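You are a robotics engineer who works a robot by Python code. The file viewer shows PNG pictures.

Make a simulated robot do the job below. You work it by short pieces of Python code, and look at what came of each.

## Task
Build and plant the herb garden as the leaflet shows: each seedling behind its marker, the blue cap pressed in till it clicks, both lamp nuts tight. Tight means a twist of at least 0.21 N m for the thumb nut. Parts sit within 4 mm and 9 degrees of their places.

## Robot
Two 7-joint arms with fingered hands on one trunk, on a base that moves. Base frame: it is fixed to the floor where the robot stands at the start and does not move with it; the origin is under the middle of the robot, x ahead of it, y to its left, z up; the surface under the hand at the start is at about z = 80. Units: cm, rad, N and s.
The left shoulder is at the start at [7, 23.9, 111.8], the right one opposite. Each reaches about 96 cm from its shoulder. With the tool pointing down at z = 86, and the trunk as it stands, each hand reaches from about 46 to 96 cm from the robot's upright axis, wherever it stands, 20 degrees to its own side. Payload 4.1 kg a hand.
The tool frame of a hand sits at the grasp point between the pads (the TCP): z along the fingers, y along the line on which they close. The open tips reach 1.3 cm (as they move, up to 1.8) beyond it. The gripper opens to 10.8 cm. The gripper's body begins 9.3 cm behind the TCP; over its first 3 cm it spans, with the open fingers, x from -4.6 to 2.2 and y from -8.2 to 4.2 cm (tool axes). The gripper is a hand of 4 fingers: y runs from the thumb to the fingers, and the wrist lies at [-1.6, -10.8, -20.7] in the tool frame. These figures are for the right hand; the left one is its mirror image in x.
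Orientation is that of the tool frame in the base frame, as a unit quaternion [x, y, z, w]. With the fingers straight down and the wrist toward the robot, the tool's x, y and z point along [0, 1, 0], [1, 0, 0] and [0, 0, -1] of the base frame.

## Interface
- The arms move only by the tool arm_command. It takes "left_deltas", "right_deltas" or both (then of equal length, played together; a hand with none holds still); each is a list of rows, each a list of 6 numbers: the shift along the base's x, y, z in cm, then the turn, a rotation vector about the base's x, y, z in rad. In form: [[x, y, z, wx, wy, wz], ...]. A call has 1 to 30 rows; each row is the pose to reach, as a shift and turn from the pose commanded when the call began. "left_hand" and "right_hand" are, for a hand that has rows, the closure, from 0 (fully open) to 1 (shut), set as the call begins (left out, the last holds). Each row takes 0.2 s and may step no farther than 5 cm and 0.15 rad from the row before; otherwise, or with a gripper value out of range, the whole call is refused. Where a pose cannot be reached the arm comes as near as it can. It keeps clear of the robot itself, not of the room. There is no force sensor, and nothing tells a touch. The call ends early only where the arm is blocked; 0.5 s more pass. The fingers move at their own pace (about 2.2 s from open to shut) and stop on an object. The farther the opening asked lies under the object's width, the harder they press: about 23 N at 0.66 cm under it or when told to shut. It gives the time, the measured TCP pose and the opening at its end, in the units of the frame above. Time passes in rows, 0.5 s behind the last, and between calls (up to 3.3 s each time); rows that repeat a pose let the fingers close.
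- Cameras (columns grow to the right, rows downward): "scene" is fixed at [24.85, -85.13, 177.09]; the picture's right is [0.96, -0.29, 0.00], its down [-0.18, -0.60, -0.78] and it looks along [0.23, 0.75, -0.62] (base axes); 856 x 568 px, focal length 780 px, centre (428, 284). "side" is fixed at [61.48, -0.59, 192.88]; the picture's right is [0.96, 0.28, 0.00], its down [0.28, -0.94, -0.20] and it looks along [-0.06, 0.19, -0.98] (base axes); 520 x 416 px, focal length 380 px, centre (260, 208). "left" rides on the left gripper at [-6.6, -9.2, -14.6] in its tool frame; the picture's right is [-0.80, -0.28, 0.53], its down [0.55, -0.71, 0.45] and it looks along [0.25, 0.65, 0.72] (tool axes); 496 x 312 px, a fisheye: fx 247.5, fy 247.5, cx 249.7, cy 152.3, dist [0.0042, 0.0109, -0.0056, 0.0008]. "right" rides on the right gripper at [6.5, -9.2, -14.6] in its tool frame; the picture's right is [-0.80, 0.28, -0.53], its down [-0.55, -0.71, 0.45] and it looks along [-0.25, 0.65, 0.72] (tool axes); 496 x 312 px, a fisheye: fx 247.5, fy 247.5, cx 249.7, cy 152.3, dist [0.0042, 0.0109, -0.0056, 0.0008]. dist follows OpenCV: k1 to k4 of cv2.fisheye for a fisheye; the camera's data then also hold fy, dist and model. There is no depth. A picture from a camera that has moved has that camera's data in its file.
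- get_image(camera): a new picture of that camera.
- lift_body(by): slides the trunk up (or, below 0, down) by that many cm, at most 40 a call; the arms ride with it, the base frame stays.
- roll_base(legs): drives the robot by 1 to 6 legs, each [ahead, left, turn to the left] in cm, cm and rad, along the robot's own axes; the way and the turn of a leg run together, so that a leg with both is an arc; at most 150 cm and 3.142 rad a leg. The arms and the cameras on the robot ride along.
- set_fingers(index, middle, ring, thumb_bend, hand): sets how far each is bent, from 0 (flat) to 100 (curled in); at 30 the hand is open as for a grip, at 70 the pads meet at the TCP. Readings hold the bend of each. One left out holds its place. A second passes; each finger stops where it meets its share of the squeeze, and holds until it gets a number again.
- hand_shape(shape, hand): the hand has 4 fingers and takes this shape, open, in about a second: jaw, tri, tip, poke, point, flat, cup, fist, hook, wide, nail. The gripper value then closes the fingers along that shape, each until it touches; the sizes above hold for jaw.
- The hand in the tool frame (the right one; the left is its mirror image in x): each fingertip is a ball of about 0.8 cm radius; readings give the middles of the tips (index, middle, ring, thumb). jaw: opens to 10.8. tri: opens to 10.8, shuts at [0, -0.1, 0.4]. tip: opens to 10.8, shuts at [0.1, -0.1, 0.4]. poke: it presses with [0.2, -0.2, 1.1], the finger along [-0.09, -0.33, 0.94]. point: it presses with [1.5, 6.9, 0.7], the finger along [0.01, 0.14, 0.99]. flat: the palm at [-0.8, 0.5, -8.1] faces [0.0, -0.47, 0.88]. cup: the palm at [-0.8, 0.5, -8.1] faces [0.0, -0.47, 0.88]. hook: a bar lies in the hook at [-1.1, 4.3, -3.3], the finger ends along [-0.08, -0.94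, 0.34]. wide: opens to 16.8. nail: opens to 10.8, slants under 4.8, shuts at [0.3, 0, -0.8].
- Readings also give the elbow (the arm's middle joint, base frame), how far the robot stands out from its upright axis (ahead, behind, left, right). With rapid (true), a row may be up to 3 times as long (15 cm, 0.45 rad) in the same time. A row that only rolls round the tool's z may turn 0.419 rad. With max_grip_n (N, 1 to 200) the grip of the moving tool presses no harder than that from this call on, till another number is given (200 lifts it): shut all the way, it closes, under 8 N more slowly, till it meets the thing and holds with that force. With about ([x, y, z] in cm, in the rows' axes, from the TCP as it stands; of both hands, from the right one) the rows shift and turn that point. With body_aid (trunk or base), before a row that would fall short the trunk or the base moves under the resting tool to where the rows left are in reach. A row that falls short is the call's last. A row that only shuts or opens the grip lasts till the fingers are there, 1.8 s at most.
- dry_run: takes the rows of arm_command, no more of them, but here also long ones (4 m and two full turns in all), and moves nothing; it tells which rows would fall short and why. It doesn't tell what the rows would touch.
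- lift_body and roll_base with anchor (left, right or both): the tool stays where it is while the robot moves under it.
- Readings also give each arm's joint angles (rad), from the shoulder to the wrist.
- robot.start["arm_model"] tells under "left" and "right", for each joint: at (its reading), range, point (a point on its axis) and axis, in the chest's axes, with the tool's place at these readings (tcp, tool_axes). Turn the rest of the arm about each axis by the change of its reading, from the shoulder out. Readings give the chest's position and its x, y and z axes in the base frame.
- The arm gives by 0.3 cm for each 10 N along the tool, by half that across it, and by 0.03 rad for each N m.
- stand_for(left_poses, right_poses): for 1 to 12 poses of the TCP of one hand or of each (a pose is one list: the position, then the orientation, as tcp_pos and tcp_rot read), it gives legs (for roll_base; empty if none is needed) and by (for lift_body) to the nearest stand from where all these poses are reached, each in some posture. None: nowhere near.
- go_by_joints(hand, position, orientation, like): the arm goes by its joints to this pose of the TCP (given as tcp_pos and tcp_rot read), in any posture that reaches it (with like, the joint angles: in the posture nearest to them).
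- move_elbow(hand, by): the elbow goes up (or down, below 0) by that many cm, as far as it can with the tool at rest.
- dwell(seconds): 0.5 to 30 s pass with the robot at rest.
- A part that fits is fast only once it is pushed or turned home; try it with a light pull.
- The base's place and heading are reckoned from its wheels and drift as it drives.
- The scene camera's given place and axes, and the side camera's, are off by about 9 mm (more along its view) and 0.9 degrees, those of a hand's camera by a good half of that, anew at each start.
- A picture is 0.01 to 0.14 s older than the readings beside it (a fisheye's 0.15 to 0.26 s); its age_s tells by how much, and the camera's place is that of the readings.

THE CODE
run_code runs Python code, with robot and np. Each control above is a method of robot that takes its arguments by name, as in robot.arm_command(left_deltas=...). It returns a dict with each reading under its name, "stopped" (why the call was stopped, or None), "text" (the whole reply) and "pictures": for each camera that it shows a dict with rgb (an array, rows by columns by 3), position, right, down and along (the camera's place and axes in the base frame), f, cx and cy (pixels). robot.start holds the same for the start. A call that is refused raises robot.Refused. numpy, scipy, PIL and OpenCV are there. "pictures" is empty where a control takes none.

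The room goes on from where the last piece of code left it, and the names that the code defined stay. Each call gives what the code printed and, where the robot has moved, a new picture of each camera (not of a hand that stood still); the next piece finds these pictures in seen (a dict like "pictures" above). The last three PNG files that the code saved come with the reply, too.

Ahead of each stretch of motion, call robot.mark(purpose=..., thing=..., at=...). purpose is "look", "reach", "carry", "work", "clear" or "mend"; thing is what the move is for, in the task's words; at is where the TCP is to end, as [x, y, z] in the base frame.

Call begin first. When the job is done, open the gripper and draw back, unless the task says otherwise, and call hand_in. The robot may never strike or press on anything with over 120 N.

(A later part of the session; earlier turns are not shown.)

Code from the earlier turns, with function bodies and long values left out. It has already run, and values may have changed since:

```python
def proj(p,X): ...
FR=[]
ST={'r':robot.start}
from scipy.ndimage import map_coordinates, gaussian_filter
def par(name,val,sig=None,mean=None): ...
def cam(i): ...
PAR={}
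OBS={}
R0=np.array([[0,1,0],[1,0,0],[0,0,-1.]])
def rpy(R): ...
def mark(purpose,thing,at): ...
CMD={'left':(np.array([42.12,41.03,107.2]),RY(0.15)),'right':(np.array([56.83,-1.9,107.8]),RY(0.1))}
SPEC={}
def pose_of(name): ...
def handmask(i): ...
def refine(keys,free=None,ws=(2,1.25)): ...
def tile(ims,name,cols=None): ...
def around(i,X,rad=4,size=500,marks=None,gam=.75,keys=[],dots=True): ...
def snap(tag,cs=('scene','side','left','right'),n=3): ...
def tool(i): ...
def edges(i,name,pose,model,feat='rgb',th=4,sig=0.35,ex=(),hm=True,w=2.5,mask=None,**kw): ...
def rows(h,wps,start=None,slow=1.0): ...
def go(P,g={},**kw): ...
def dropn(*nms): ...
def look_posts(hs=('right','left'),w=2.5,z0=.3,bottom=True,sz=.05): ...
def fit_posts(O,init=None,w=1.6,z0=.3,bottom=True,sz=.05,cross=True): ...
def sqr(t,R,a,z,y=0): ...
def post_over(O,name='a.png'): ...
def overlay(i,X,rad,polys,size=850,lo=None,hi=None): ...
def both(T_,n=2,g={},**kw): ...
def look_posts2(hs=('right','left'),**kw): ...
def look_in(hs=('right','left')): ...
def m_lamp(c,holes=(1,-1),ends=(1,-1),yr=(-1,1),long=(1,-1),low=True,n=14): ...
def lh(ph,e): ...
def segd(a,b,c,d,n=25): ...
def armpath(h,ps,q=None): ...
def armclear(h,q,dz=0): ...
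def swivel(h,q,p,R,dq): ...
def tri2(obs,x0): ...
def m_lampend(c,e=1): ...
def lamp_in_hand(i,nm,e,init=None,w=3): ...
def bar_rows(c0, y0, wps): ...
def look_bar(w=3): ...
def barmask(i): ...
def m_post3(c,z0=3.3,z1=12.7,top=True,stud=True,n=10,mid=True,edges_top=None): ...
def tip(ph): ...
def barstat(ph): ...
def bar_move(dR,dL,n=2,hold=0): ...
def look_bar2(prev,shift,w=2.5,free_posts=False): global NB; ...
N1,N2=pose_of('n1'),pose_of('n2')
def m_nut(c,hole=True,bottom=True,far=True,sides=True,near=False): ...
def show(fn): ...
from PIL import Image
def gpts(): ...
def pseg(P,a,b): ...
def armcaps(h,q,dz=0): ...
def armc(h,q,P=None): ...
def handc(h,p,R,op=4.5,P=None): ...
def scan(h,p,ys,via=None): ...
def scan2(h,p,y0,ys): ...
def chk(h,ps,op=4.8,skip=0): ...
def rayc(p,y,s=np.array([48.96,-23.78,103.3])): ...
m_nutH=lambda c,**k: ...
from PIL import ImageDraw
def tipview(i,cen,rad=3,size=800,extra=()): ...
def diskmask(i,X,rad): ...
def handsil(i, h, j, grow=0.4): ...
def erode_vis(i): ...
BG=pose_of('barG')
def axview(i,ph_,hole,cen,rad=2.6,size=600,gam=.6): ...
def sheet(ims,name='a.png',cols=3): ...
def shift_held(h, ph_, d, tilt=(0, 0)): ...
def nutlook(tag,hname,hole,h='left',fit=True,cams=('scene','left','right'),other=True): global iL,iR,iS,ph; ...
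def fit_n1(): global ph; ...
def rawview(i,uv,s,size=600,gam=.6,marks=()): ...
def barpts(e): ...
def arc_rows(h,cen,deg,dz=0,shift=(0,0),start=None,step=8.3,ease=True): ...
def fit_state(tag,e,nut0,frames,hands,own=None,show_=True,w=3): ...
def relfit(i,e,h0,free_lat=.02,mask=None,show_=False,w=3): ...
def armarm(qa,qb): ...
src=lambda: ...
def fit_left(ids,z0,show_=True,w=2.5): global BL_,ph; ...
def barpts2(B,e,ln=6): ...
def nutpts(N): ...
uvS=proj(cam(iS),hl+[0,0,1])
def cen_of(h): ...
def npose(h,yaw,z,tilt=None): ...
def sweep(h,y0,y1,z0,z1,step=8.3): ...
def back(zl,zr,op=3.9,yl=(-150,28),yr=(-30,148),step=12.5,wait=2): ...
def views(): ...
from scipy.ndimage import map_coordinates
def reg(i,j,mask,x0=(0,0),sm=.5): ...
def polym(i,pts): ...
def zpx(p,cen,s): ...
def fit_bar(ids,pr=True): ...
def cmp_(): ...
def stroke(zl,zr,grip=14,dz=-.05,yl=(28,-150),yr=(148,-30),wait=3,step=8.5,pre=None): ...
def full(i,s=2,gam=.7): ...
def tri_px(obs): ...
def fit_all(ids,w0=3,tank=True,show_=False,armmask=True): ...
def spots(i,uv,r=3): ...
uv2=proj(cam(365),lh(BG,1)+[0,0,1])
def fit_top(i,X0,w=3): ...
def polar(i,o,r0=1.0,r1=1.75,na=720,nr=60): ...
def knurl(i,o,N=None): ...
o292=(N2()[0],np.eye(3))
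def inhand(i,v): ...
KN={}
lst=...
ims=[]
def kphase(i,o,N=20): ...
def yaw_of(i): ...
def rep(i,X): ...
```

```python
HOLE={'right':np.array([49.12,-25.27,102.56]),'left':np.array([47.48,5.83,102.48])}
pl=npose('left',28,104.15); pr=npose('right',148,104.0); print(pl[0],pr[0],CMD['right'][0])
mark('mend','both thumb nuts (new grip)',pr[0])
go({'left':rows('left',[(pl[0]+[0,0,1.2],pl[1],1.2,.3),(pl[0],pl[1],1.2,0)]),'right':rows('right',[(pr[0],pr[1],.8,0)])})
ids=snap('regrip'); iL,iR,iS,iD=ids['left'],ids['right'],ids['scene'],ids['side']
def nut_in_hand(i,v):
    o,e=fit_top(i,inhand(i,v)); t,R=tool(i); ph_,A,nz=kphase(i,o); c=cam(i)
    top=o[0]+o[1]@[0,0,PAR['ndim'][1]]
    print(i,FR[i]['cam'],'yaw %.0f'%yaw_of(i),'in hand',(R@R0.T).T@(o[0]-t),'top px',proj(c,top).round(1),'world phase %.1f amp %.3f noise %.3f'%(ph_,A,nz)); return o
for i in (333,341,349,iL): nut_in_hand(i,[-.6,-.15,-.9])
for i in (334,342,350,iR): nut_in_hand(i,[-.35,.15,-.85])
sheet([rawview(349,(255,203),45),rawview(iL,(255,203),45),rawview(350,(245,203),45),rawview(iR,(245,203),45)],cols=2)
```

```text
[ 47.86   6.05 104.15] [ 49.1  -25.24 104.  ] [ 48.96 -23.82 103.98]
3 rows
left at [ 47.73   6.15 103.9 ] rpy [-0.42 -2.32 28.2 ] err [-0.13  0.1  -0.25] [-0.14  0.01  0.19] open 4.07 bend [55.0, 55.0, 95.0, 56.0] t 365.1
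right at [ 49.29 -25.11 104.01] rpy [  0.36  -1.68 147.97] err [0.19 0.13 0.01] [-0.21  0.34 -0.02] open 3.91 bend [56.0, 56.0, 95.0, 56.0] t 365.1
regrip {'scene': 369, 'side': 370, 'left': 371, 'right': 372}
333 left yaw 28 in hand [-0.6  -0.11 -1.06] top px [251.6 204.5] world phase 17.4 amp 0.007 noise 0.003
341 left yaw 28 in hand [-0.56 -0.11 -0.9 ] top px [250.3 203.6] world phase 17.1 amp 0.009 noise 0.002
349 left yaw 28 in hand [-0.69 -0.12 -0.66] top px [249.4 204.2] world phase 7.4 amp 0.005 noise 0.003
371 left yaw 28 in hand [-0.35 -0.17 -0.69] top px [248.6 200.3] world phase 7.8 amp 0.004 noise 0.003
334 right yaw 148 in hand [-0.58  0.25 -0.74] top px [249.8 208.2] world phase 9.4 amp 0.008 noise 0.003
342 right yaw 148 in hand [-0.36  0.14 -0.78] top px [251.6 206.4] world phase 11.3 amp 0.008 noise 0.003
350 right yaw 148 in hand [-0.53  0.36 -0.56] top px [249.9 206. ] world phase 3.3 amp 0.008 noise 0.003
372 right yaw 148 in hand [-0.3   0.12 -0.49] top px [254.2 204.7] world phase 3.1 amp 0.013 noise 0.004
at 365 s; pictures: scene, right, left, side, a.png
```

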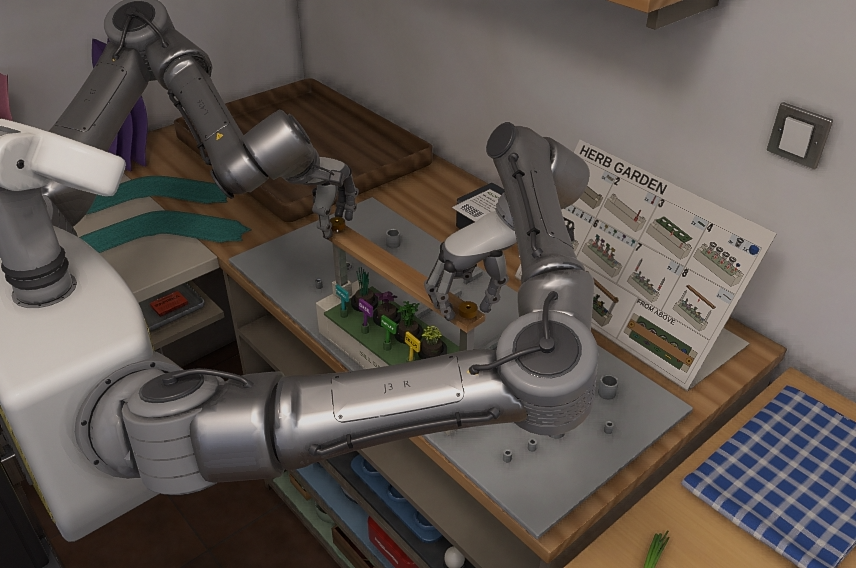

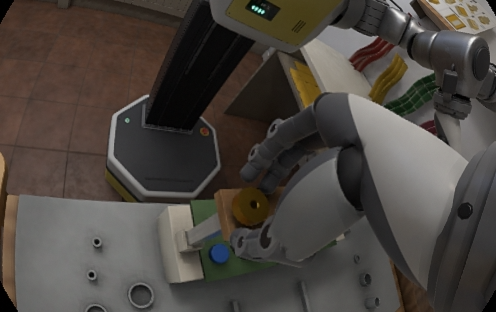

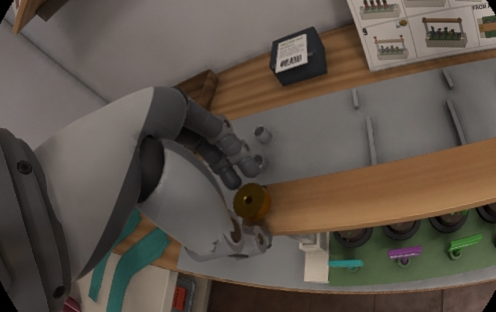

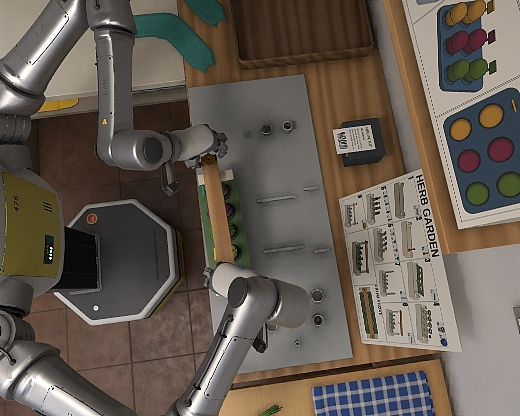

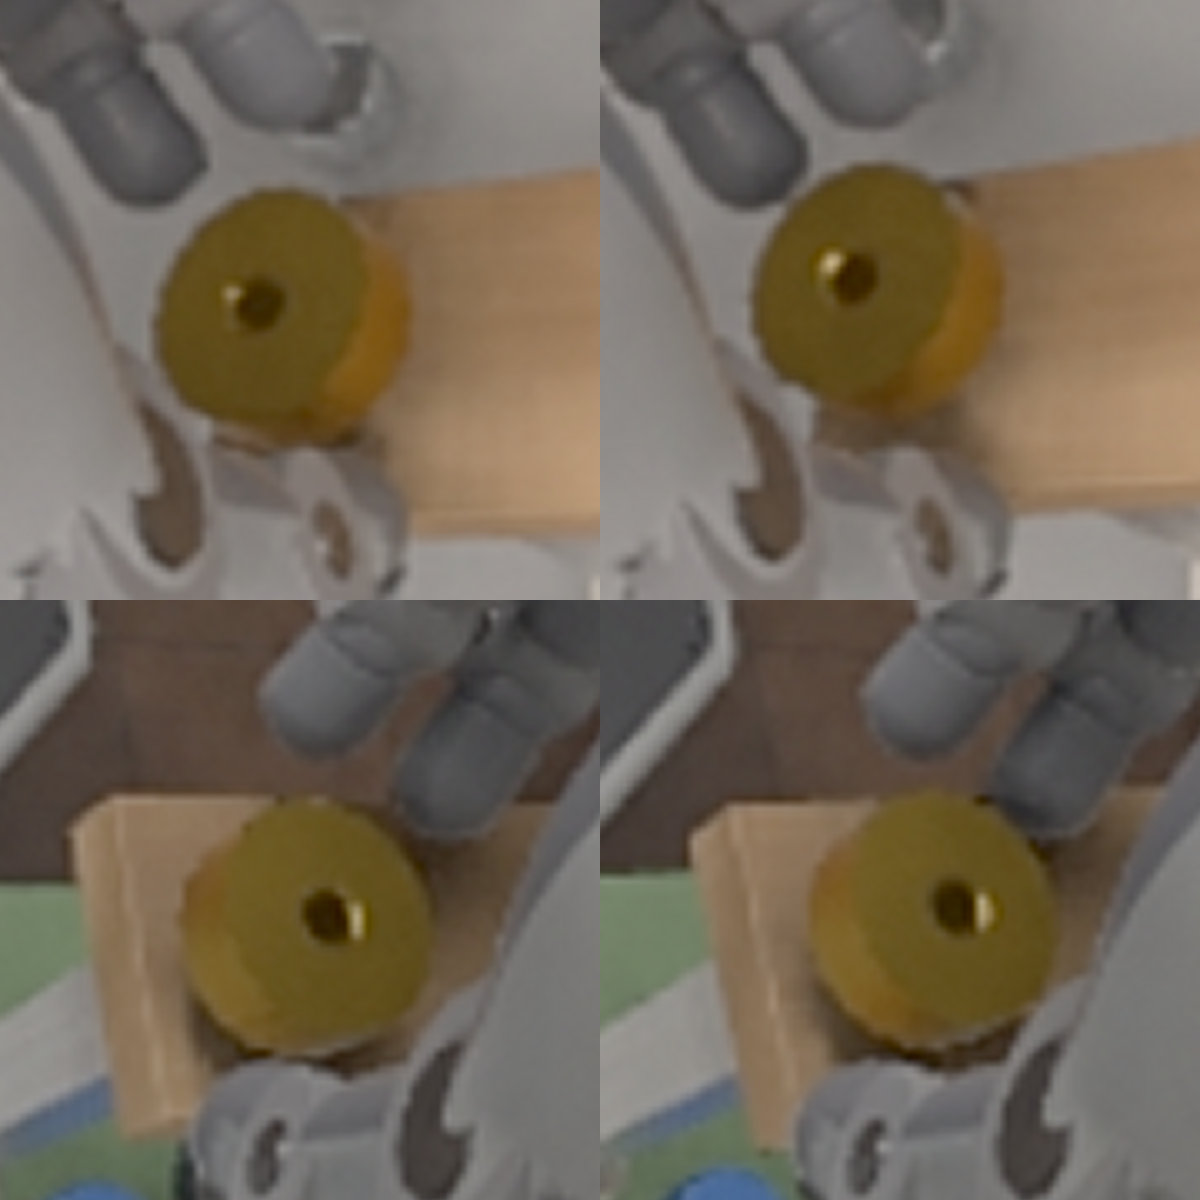

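```python
HOLE['left'][:2]+=[.12,.05]; HOLE['right'][:2]+=[-.08,.12]
ZL,ZR=104.38,104.2
def turn(yl,yr,zl,zr,grip=None,wait=0,dz=0,step=8.5,pre=False):
    P={'left':[npose('left',yl[0],zl)]*wait+sweep('left',yl[0],yl[1],zl,zl+dz,step),'right':[npose('right',yr[0],zr)]*wait+sweep('right',yr[0],yr[1],zr,zr+dz,step)}
    mark('work','both thumb nuts',P['right'][-1][0])
    r=go(P,{'right':1.0,'left':1.0} if grip else {},**({'max_grip_n':grip} if grip else {}))
    print(np.array(r['left_fingertips'])[[0,1,3]].tolist(),np.array(r['right_fingertips'])[[0,1,3]].tolist()); return r
def peek(tag,prev=None):
    global ids,iL,iR,iS,iD
    ids=snap(tag); iL,iR,iS,iD=ids['left'],ids['right'],ids['scene'],ids['side']
    nut_in_hand(iL,[-.55,-.15,-.9]); nut_in_hand(iR,[-.35,.15,-.8])
turn((28,1),(148,121),ZL,ZR,grip=12,wait=5)
peek('t27')
sheet([rawview(iL,(255,203),45),rawview(iR,(245,203),45),rawview(iD,(215,220),75)],cols=3)
```

```text
10 rows
left at [ 48.13   5.94 104.15] rpy [-0.27 -2.35  1.01] err [-0.02  0.05 -0.23] [0.03 0.05 0.01] open 2.04 bend [62.0, 63.0, 100.0, 62.0] t 367.6
right at [ 49.22 -24.89 104.32] rpy [  0.24  -1.29 120.92] err [0.1  0.13 0.12] [-0.31  0.09 -0.07] open 1.85 bend [63.0, 66.0, 100.0, 61.0] t 367.6
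[[-1.04, 1.8, 0.47], [0.88, 1.72, 0.39], [0.11, -1.92, 0.31]] [[1.02, 1.6, 0.58], [-1.01, 1.23, 0.35], [-0.1, -2.0, 0.4]]
t27 {'scene': 373, 'side': 374, 'left': 375, 'right': 376}
375 left yaw 1 in hand [-0.14 -0.17 -1.01] top px [250.1 199. ] world phase 17.7 amp 0.005 noise 0.007
376 right yaw 121 in hand [-0.42  0.44 -0.81] top px [248.1 205.2] world phase 17.2 amp 0.002 noise 0.006
at 368 s; pictures: scene, right, left, side, a.png
```

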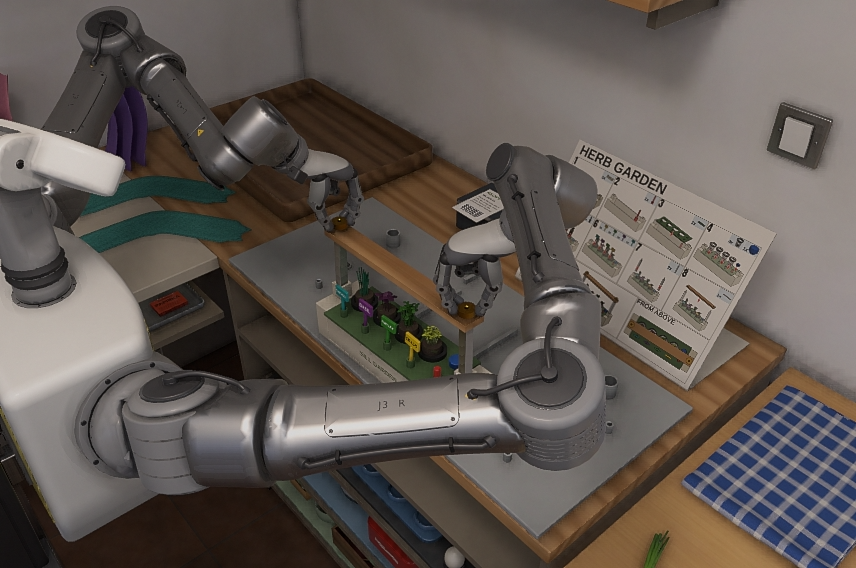

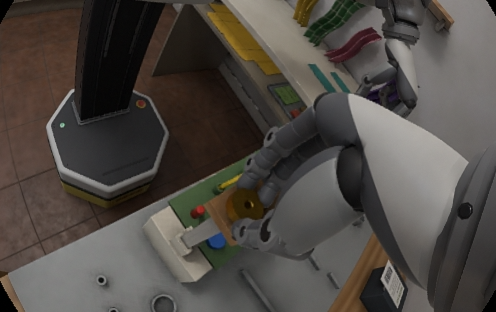

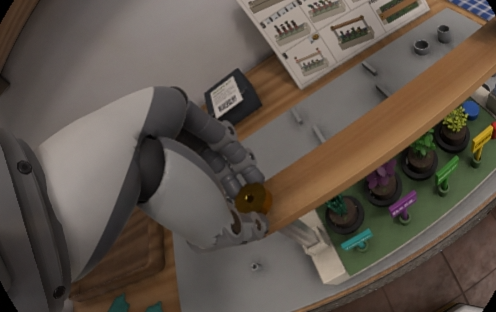

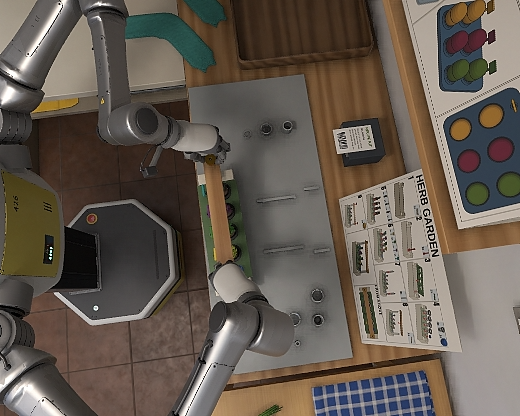

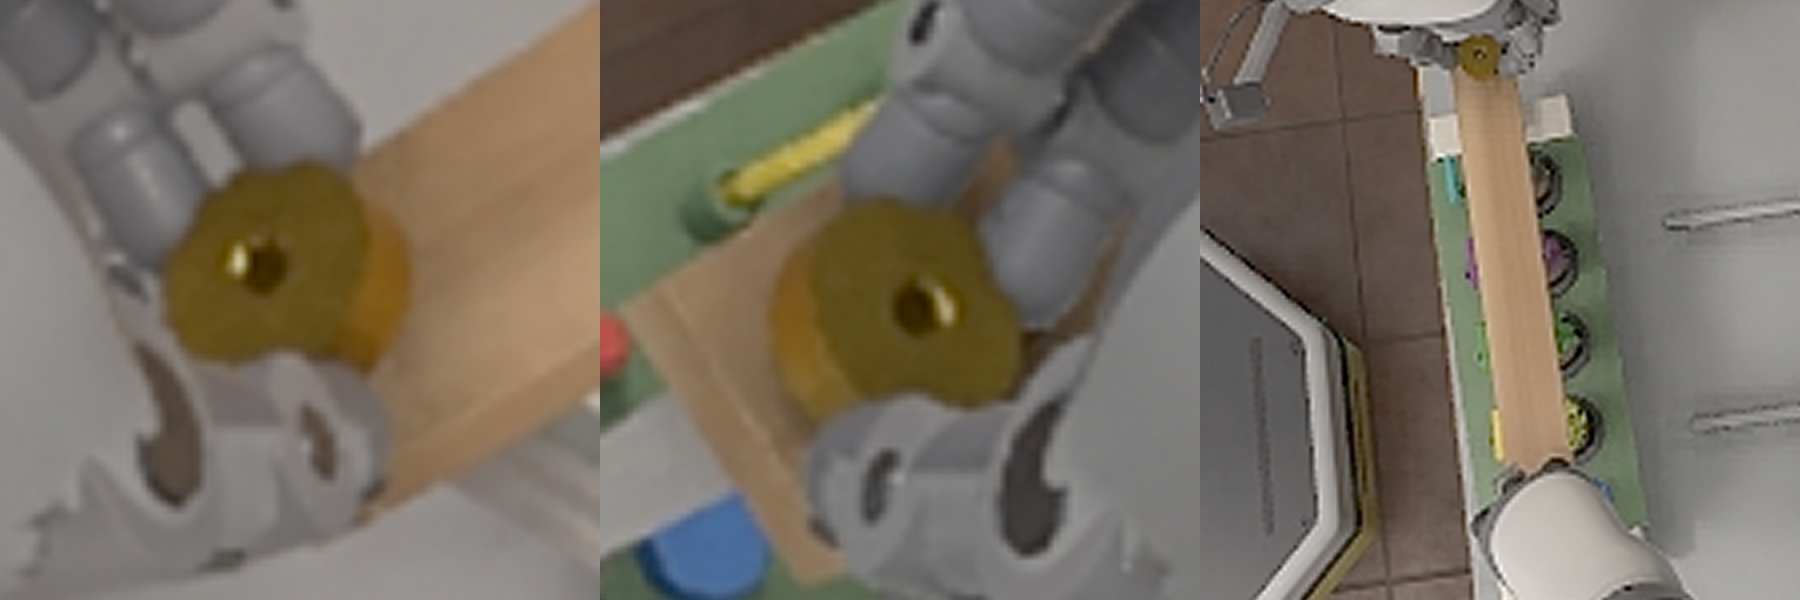

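```python
def rimprof(i,o):
    Pm,a,r=polar(i,o,1.0,1.75,720,76)
    Ps=gaussian_filter(Pm,(1.5,2.5,0),mode=('nearest','wrap','nearest')); Pl=gaussian_filter(Pm,(1.5,16,0),mode=('nearest','wrap','nearest'))
    G=np.gradient(Pl,r,axis=0); D=Ps-Pl; w=np.exp(-((r-1.36)/.12)**2)[:,None,None]
    num=-(w*G*D).sum((0,2)); den=(w*G*G).sum((0,2)); return a,num/(den+5e3),den,Pm
import matplotlib
matplotlib.use('Agg')
import matplotlib.pyplot as plt
```

```text
Traceback (most recent call last):
  File "code232", line 6, in <module>
    import matplotlib
ModuleNotFoundError: No module named 'matplotlib'
at 368 s; pictures: none, as the robot has not moved
```

```python
def free_arcs(i,o,closed=True):
    a=np.linspace(0,2*np.pi,720,endpoint=False); t,R=tool(i); ok=np.ones(720); c=cam(i)
    X=o[0]+np.c_[1.36*np.cos(a),1.36*np.sin(a),0*a+PAR['ndim'][1]]@o[1].T; uv=proj(c,X)
    for j,tp in enumerate(np.array(FR[i]['tips'])):
        if j==2: continue
        P_=t+R@tp; u=proj(c,P_); rr=(.72 if j<2 else 1.15)*247.5/np.linalg.norm(P_-c['position'])
        ok*=np.linalg.norm(uv-u,axis=1)>rr
    m=handmask(i); 
    if closed: 
        P_=t+R@(np.array(FR[i]['tips'])[3]+[0,-.3,-1.6]); ok*=np.linalg.norm(uv-proj(c,P_),axis=1)>14
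    return gaussian_filter(ok,6,mode='wrap')**3
def kph2(i,o=None,draw=None,row=0):
    o=KN[i] if o is None else o
    a,d,den,Pm=rimprof(i,o); ok=free_arcs(i,o); wt=ok*den/(den+1e5); d=np.clip(d,-.05,.05)
    f=lambda n:(wt*d*np.exp(-1j*n*a)).sum()/wt.sum()*2
    z=f(20); ph_=float(np.degrees(-np.angle(z))/20%18); nz=np.mean([abs(f(n)) for n in(12,14,26,28,30)])
    if draw is not None:
        W,dr=draw; y0=row*130
        st=Pm-0; st=np.clip((st-np.percentile(st,2))/(np.percentile(st,98)-np.percentile(st,2)),0,1)**.7
        W.paste(Image.fromarray(np.uint8(255*st)).resize((1800,70)),(0,y0))
        for k in range(0,719): dr.line([k*2.5,y0+100-d[k]*550,k*2.5+2.5,y0+100-d[k+1]*550],fill=(int(255*min(1,wt[k]*1.3)),80,80))
        for k in range(20): x=(ph_+18*k)*5; dr.line([x,y0+72,x,y0+80],fill=(0,255,0))
        dr.text((3,y0+2),'%d %.1f'%(i,ph_),fill=(255,255,0))
    return round(ph_,1),round(float(abs(z)),3),round(float(nz),3)
for i,v in((371,[-.4,-.15,-.8]),(375,[-.2,-.15,-1.]),(372,[-.2,.05,-.7]),(376,[-.35,.35,-.9])): KN[i]=fit_top(i,inhand(i,v))[0]
L=[367,371,375,368,372,376]
W=Image.new('RGB',(1800,130*len(L))); dr=ImageDraw.Draw(W)
for k,i in enumerate(L): print(i,kph2(i,draw=(W,dr),row=k))
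W.save('a.png')
for i in (300,303,306,309,312,315,320,334,338,342,346,350,354,356,360,325,329,333,337,341,345,349,353,359): print(i,FR[i]['tag'],kph2(i))
```

```text
367 (8.9, 0.011, 0.001)
371 (8.9, 0.006, 0.003)
375 (9.1, 0.003, 0.007)
368 (1.9, 0.013, 0.003)
372 (2.7, 0.01, 0.003)
376 (13.3, 0.003, 0.003)
300 n1_over (7.9, 0.005, 0.005)
303 n1_close (9.0, 0.007, 0.003)
306 n1_on (4.2, 0.006, 0.004)
309 n1_t70 (4.8, 0.012, 0.007)
312 n1_t140 (10.6, 0.017, 0.006)
315 n1_pull (8.7, 0.013, 0.006)
320 over_n2 (9.3, 0.011, 0.005)
334 n2_on (9.2, 0.005, 0.003)
338 stroke1 (11.9, 0.013, 0.007)
342 back1 (10.3, 0.006, 0.002)
346 stroke2 (2.1, 0.009, 0.005)
350 back2 (3.9, 0.009, 0.002)
354 pull2 (16.7, 0.004, 0.006)
356 stroke3 (12.1, 0.005, 0.006)
360 back3 (2.1, 0.014, 0.002)
325 n2_over (17.9, 0.006, 0.003)
329 n2_close (0.7, 0.005, 0.004)
333 n2_on (17.5, 0.009, 0.003)
337 stroke1 (0.5, 0.003, 0.005)
341 back1 (17.2, 0.009, 0.002)
345 stroke2 (8.5, 0.012, 0.005)
349 back2 (9.0, 0.005, 0.003)
353 pull2 (5.7, 0.007, 0.002)
359 back3 (6.7, 0.011, 0.003)
at 368 s; pictures: a.png
```

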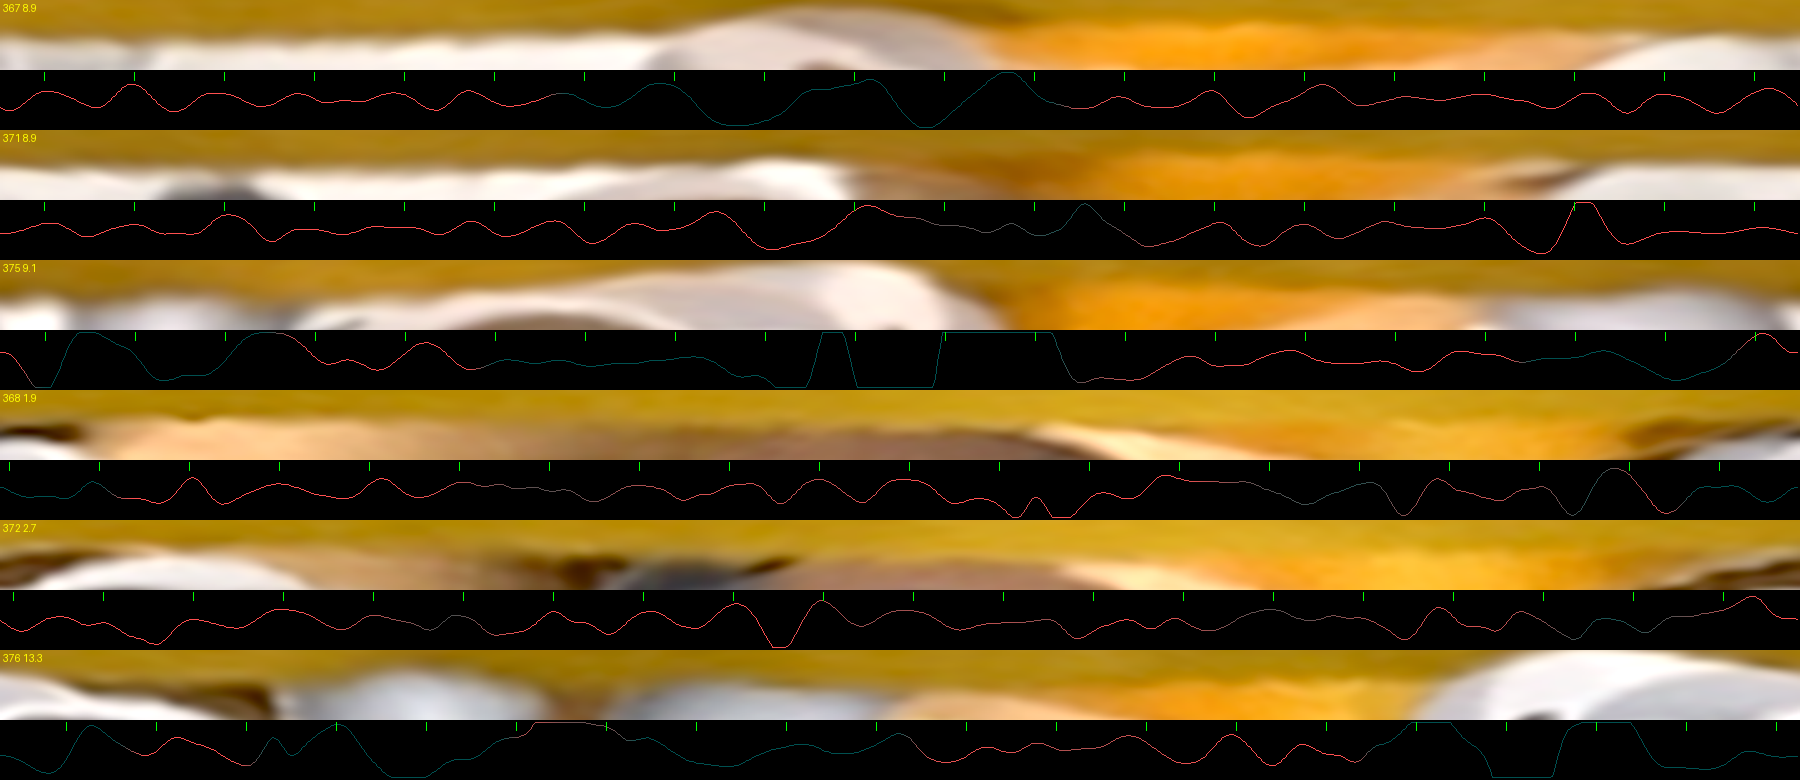

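```python
turn((1,-62),(121,58),ZL,ZR)
peek('t90')
for i,v in((iL,[-.2,-.15,-1.]),(iR,[-.35,.35,-.9])): KN[i]=fit_top(i,inhand(i,v))[0]
L=[iL,iR]; W=Image.new('RGB',(1800,130*len(L))); dr=ImageDraw.Draw(W)
for k,i in enumerate(L): print(i,kph2(i,draw=(W,dr),row=k))
W.save('b.png')
sheet([rawview(iL,(255,203),45),rawview(iR,(245,203),45),rawview(iD,(215,220),75)],cols=3)
```

```text
9 rows
left at [ 47.99   5.55 104.1 ] rpy [ -0.14  -2.1  -61.89] err [-0.11  0.19 -0.28] [ 0.34 -0.01  0.11] open 2.04 bend [65.0, 66.0, 100.0, 61.0] t 370.0
right at [ 49.42 -25.09 104.25] rpy [ 0.23 -1.59 57.96] err [0.08 0.02 0.05] [ 0.2   0.14 -0.03] open 1.75 bend [65.0, 67.0, 100.0, 61.0] t 370.0
[[-0.89, 1.62, 0.39], [1.01, 1.5, 0.24], [0.14, -2.15, 0.22]] [[0.9, 1.46, 0.41], [-0.9, 1.22, 0.29], [-0.12, -2.12, 0.29]]
t90 {'scene': 377, 'side': 378, 'left': 379, 'right': 380}
379 left yaw -62 in hand [-0.34 -0.07 -1.03] top px [250. 202.] world phase 9.7 amp 0.006 noise 0.008
380 right yaw 58 in hand [-0.03  0.11 -1.  ] top px [251.6 204. ] world phase 0.4 amp 0.004 noise 0.006
379 (11.0, 0.008, 0.009)
380 (12.9, 0.008, 0.006)
at 370 s; pictures: scene, right, left, side, b.png, a.png
```

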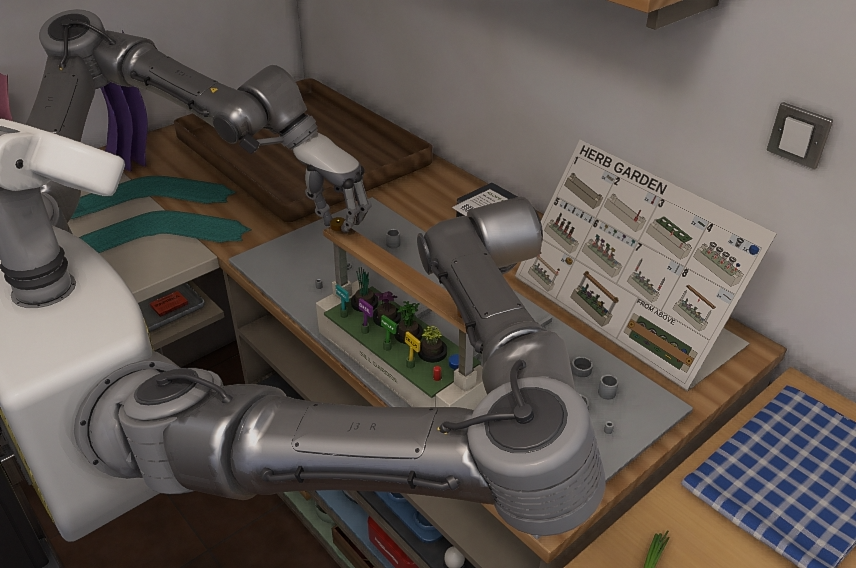

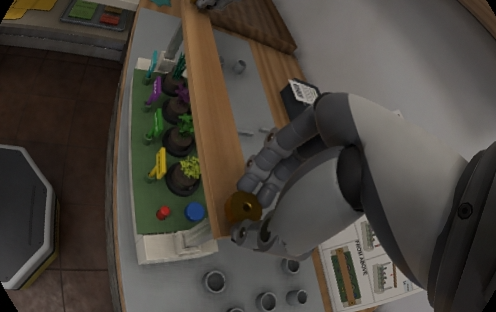

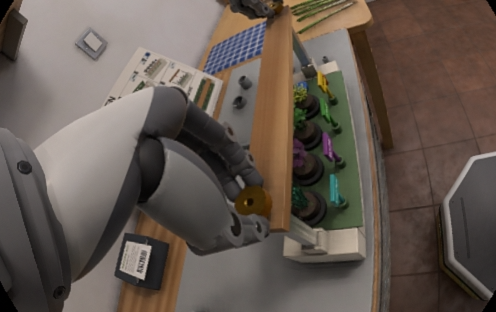

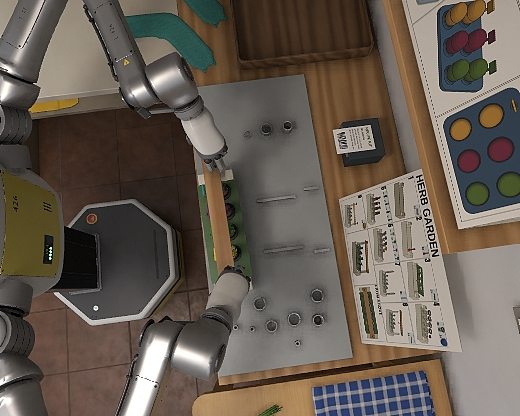

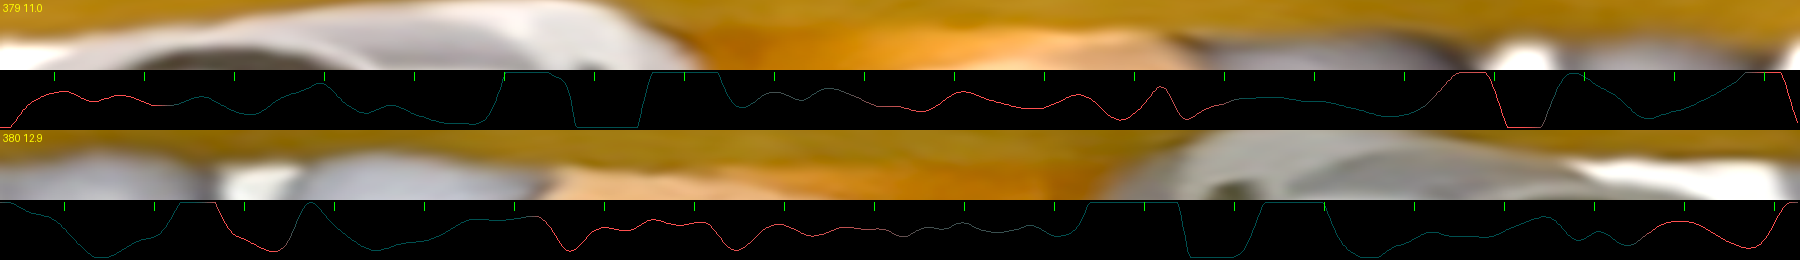

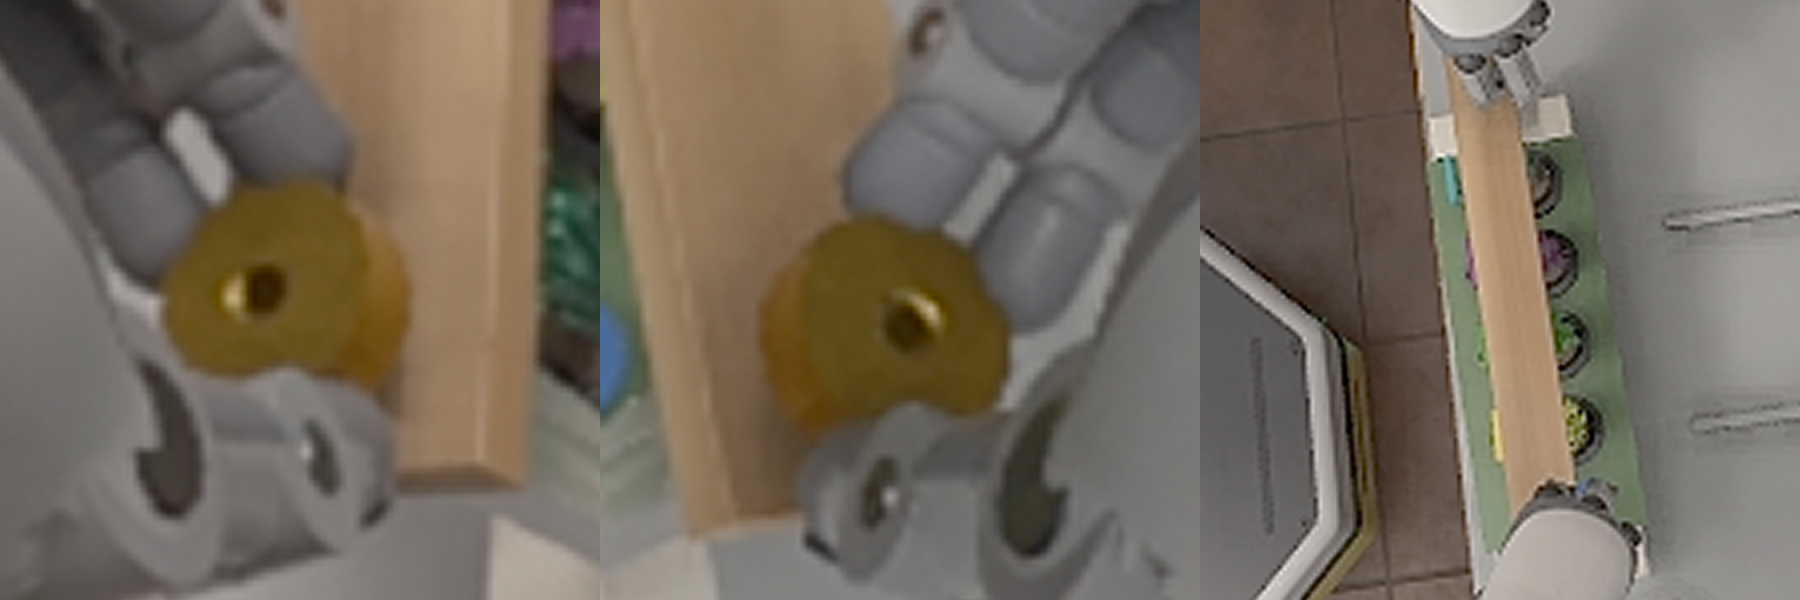

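```python
OBS.clear(); SPEC.clear()
rl=relfit(iL,1,.7); rr=relfit(iR,-1,.7)
r2=relfit(375,1,.7); r3=relfit(376,-1,.7)
tile([around(iL,HOLE['left']+[0,0,.8],5,470,keys=rl[2]),around(iR,HOLE['right']+[0,0,.8],5,470,keys=rr[2]),around(375,HOLE['left']+[0,0,.8],5,470,keys=r2[2]),around(376,HOLE['right']+[0,0,.8],5,470,keys=r3[2])],'a.png',4)
sheet([rawview(iL,proj(cam(iL),HOLE['right']+[0,0,.8]),22),rawview(iR,proj(cam(iR),HOLE['left']+[0,0,.8]),22)],'b.png')
```

```text
379 rms 1.05 1.02 rel [-0.01 -0.02  0.82] tilt [ 2.32 -0.19] sd [0.02 0.02 0.03] hole [ 47.73   6.02 102.47]
380 rms 0.93 0.91 rel [-0.01  0.01  0.48] tilt [-0.24 -1.69] sd [0.02 0.02 0.04] hole [ 48.91 -25.3  102.57]
375 rms 0.45 0.59 rel [ 0.   -0.    0.74] tilt [0.1  0.61] sd [0.02 0.02 0.04] hole [ 47.96   5.8  102.47]
376 rms 1.32 1.07 rel [-0.01 -0.01  0.65] tilt [-0.7  -0.46] sd [0.02 0.02 0.04] hole [ 49.09 -25.31 102.59]
at 370 s; pictures: b.png
```

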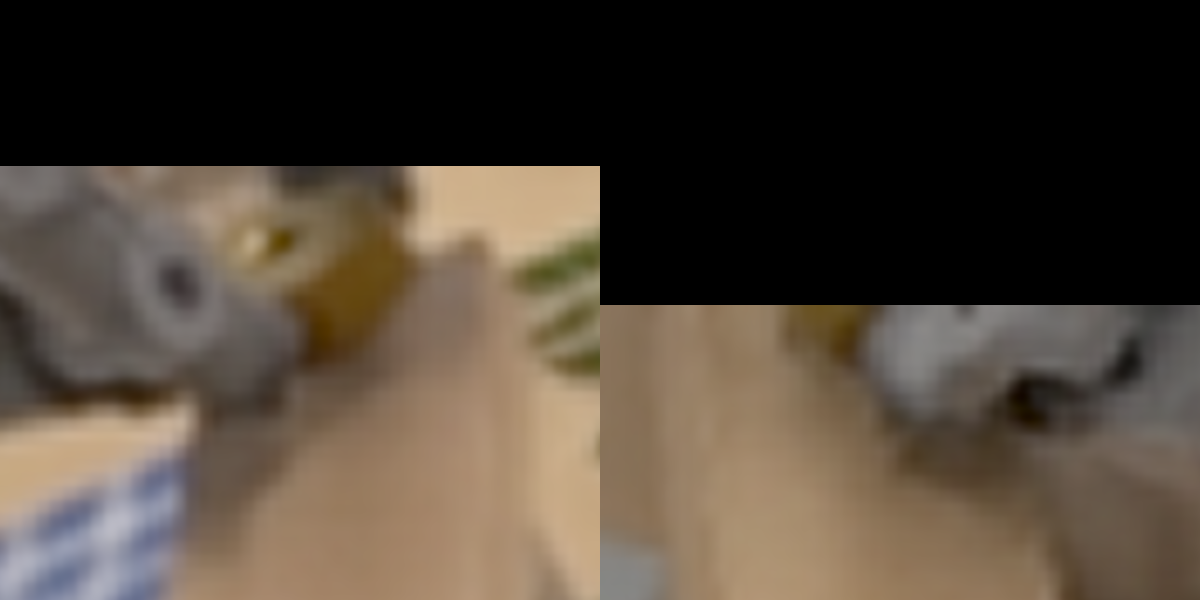

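```python
def held_ok(r):
    ok=True
    for h in('left','right'):
        t=np.array(r[h+'_fingertips']); op=r[h+'_opening']
        if not(1.3<op<2.6 and abs(t[0,1]-t[1,1])<.6): print('!!',h,'grip off',op,t.tolist()); ok=False
    return ok
r=turn((-62,-143),(58,-23),ZL,ZR,dz=-.02)
peek('t171'); print(held_ok(r))
rl=relfit(iL,1,.7)
sheet([rawview(iL,(255,203),45),rawview(iR,(245,203),45),rawview(iD,(215,220),75)],cols=3)
```

```text
11 rows
left at [ 47.38   5.4  104.11] rpy [   0.04   -2.47 -142.71] err [-0.07  0.2  -0.25] [-0.32 -0.15  0.3 ] open 2.03 bend [62.0, 66.0, 100.0, 62.0] t 372.8
right at [ 49.18 -25.48 104.14] rpy [  0.23  -1.7  -23.36] err [-0.02 -0.   -0.04] [ 0.13 -0.28 -0.35] open 1.91 bend [62.0, 65.0, 100.0, 62.0] t 372.8
[[-1.03, 1.79, 0.35], [1.01, 1.5, 0.24], [0.13, -1.9, 0.4]] [[0.96, 1.77, 0.44], [-1.08, 1.48, 0.45], [-0.04, -1.86, 0.35]]
t171 {'scene': 381, 'side': 382, 'left': 383, 'right': 384}
383 left yaw -143 in hand [-0.43 -0.44 -0.65] top px [251.6 198.7] world phase 1.2 amp 0.009 noise 0.002
384 right yaw -23 in hand [-0.29  0.47 -0.74] top px [248.6 203.5] world phase 0.6 amp 0.011 noise 0.005
True
383 rms 0.70 1.25 rel [0.01 0.   0.86] tilt [-0.37 -1.09] sd [0.02 0.02 0.04] hole [ 47.43   5.96 102.48]
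at 373 s; pictures: scene, right, left, side, a.png
```

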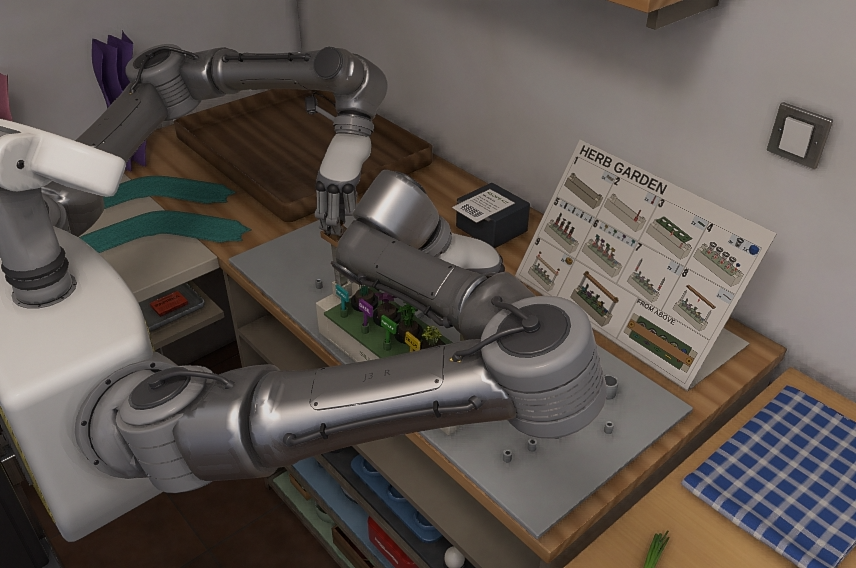

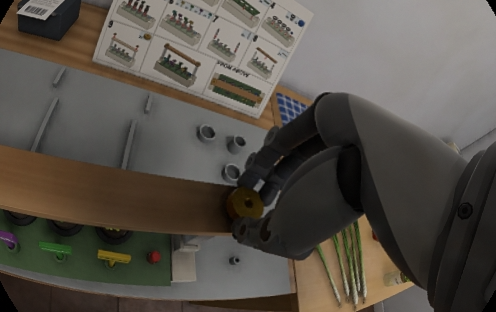

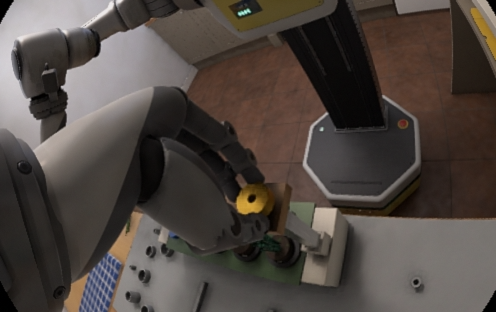

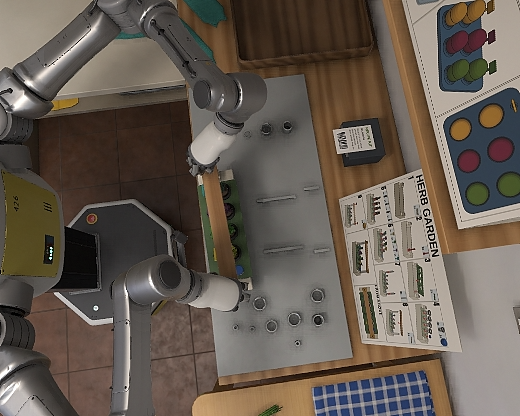

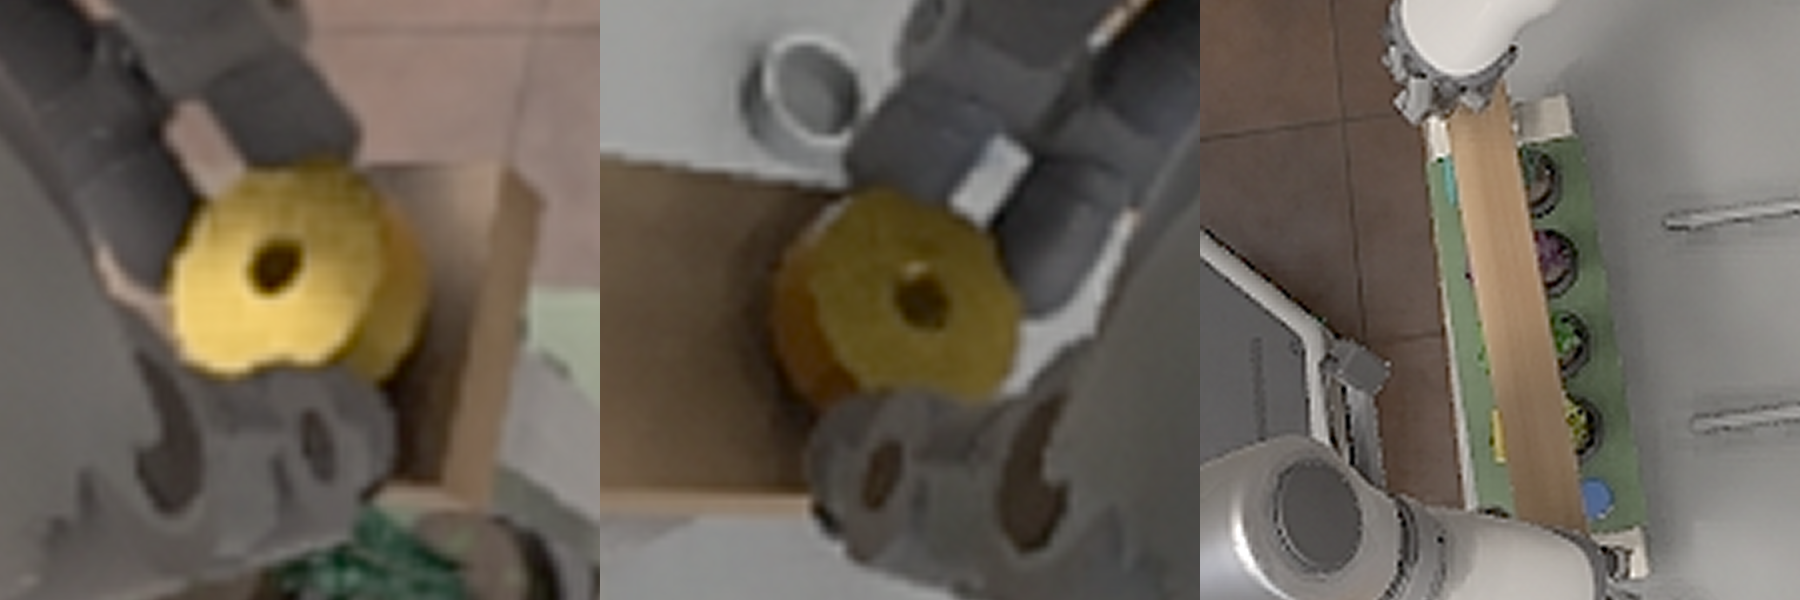

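```python
back(ZL,ZR,yl=(-143,28),yr=(-23,148))
peek('back4')
for i,v in((iL,[-.4,-.15,-.9]),(iR,[-.3,.2,-.8])): KN[i]=fit_top(i,inhand(i,v))[0]; print(kph2(i))
NH={'left':.75,'right':.62}
NW=fit_all(ids,show_=True)
print(ST['r']['left_joint angles'],ST['r']['right_joint angles'])
```

```text
17 rows
left at [ 47.77   6.01 104.17] rpy [-0.31 -2.29 28.19] err [-0.21 -0.1  -0.21] [-0.06  0.1   0.19] open 3.92 bend [55.0, 55.0, 95.0, 56.0] t 377.9
right at [ 49.   -24.98 104.46] rpy [ -0.36  -1.81 148.05] err [-0.02  0.14  0.26] [0.47 0.07 0.04] open 3.83 bend [55.0, 56.0, 95.0, 56.0] t 377.9
back4 {'scene': 385, 'side': 386, 'left': 387, 'right': 388}
387 left yaw 28 in hand [-0.55 -0.34 -0.9 ] top px [253.  201.8] world phase 4.6 amp 0.005 noise 0.002
388 right yaw 148 in hand [ 0.07 -0.04 -1.19] top px [252.2 204.4] world phase 1.4 amp 0.008 noise 0.019
(5.6, 0.006, 0.002)
(3.7, 0.013, 0.003)
rms 0.82 tank [48.3  -9.7  81.15] [-0.09  0.29  3.2 ] bar rot [-0.12  0.16  3.01]
 holes [ 47.56   5.93 102.49] [ 49.2  -25.26 102.55] in tank frame [ 0.02 15.61 21.37] [ -0.08 -15.61  21.39] tools [ 47.9    6.09 104.24] [ 48.9  -24.85 104.55]
  left nut rms 1.07 [ 47.64   5.61 103.24] - hole [ 0.08 -0.32  0.75] tilt [ 0.03 -1.53] in hand [-0.5  -0.3  -0.98]
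  right nut rms 1.28 [ 49.06 -25.15 103.21] - hole [-0.14  0.11  0.66] tilt [ 0.05 -3.36] in hand [-0.34  0.18 -1.33]
[1.908, 1.023, -1.581, 2.435, 1.309, -1.653, 2.279] [1.499, 1.026, -1.054, 1.651, 2.429, -1.768, -1.463]
at 378 s; pictures: scene, right, left, side, a.png
```

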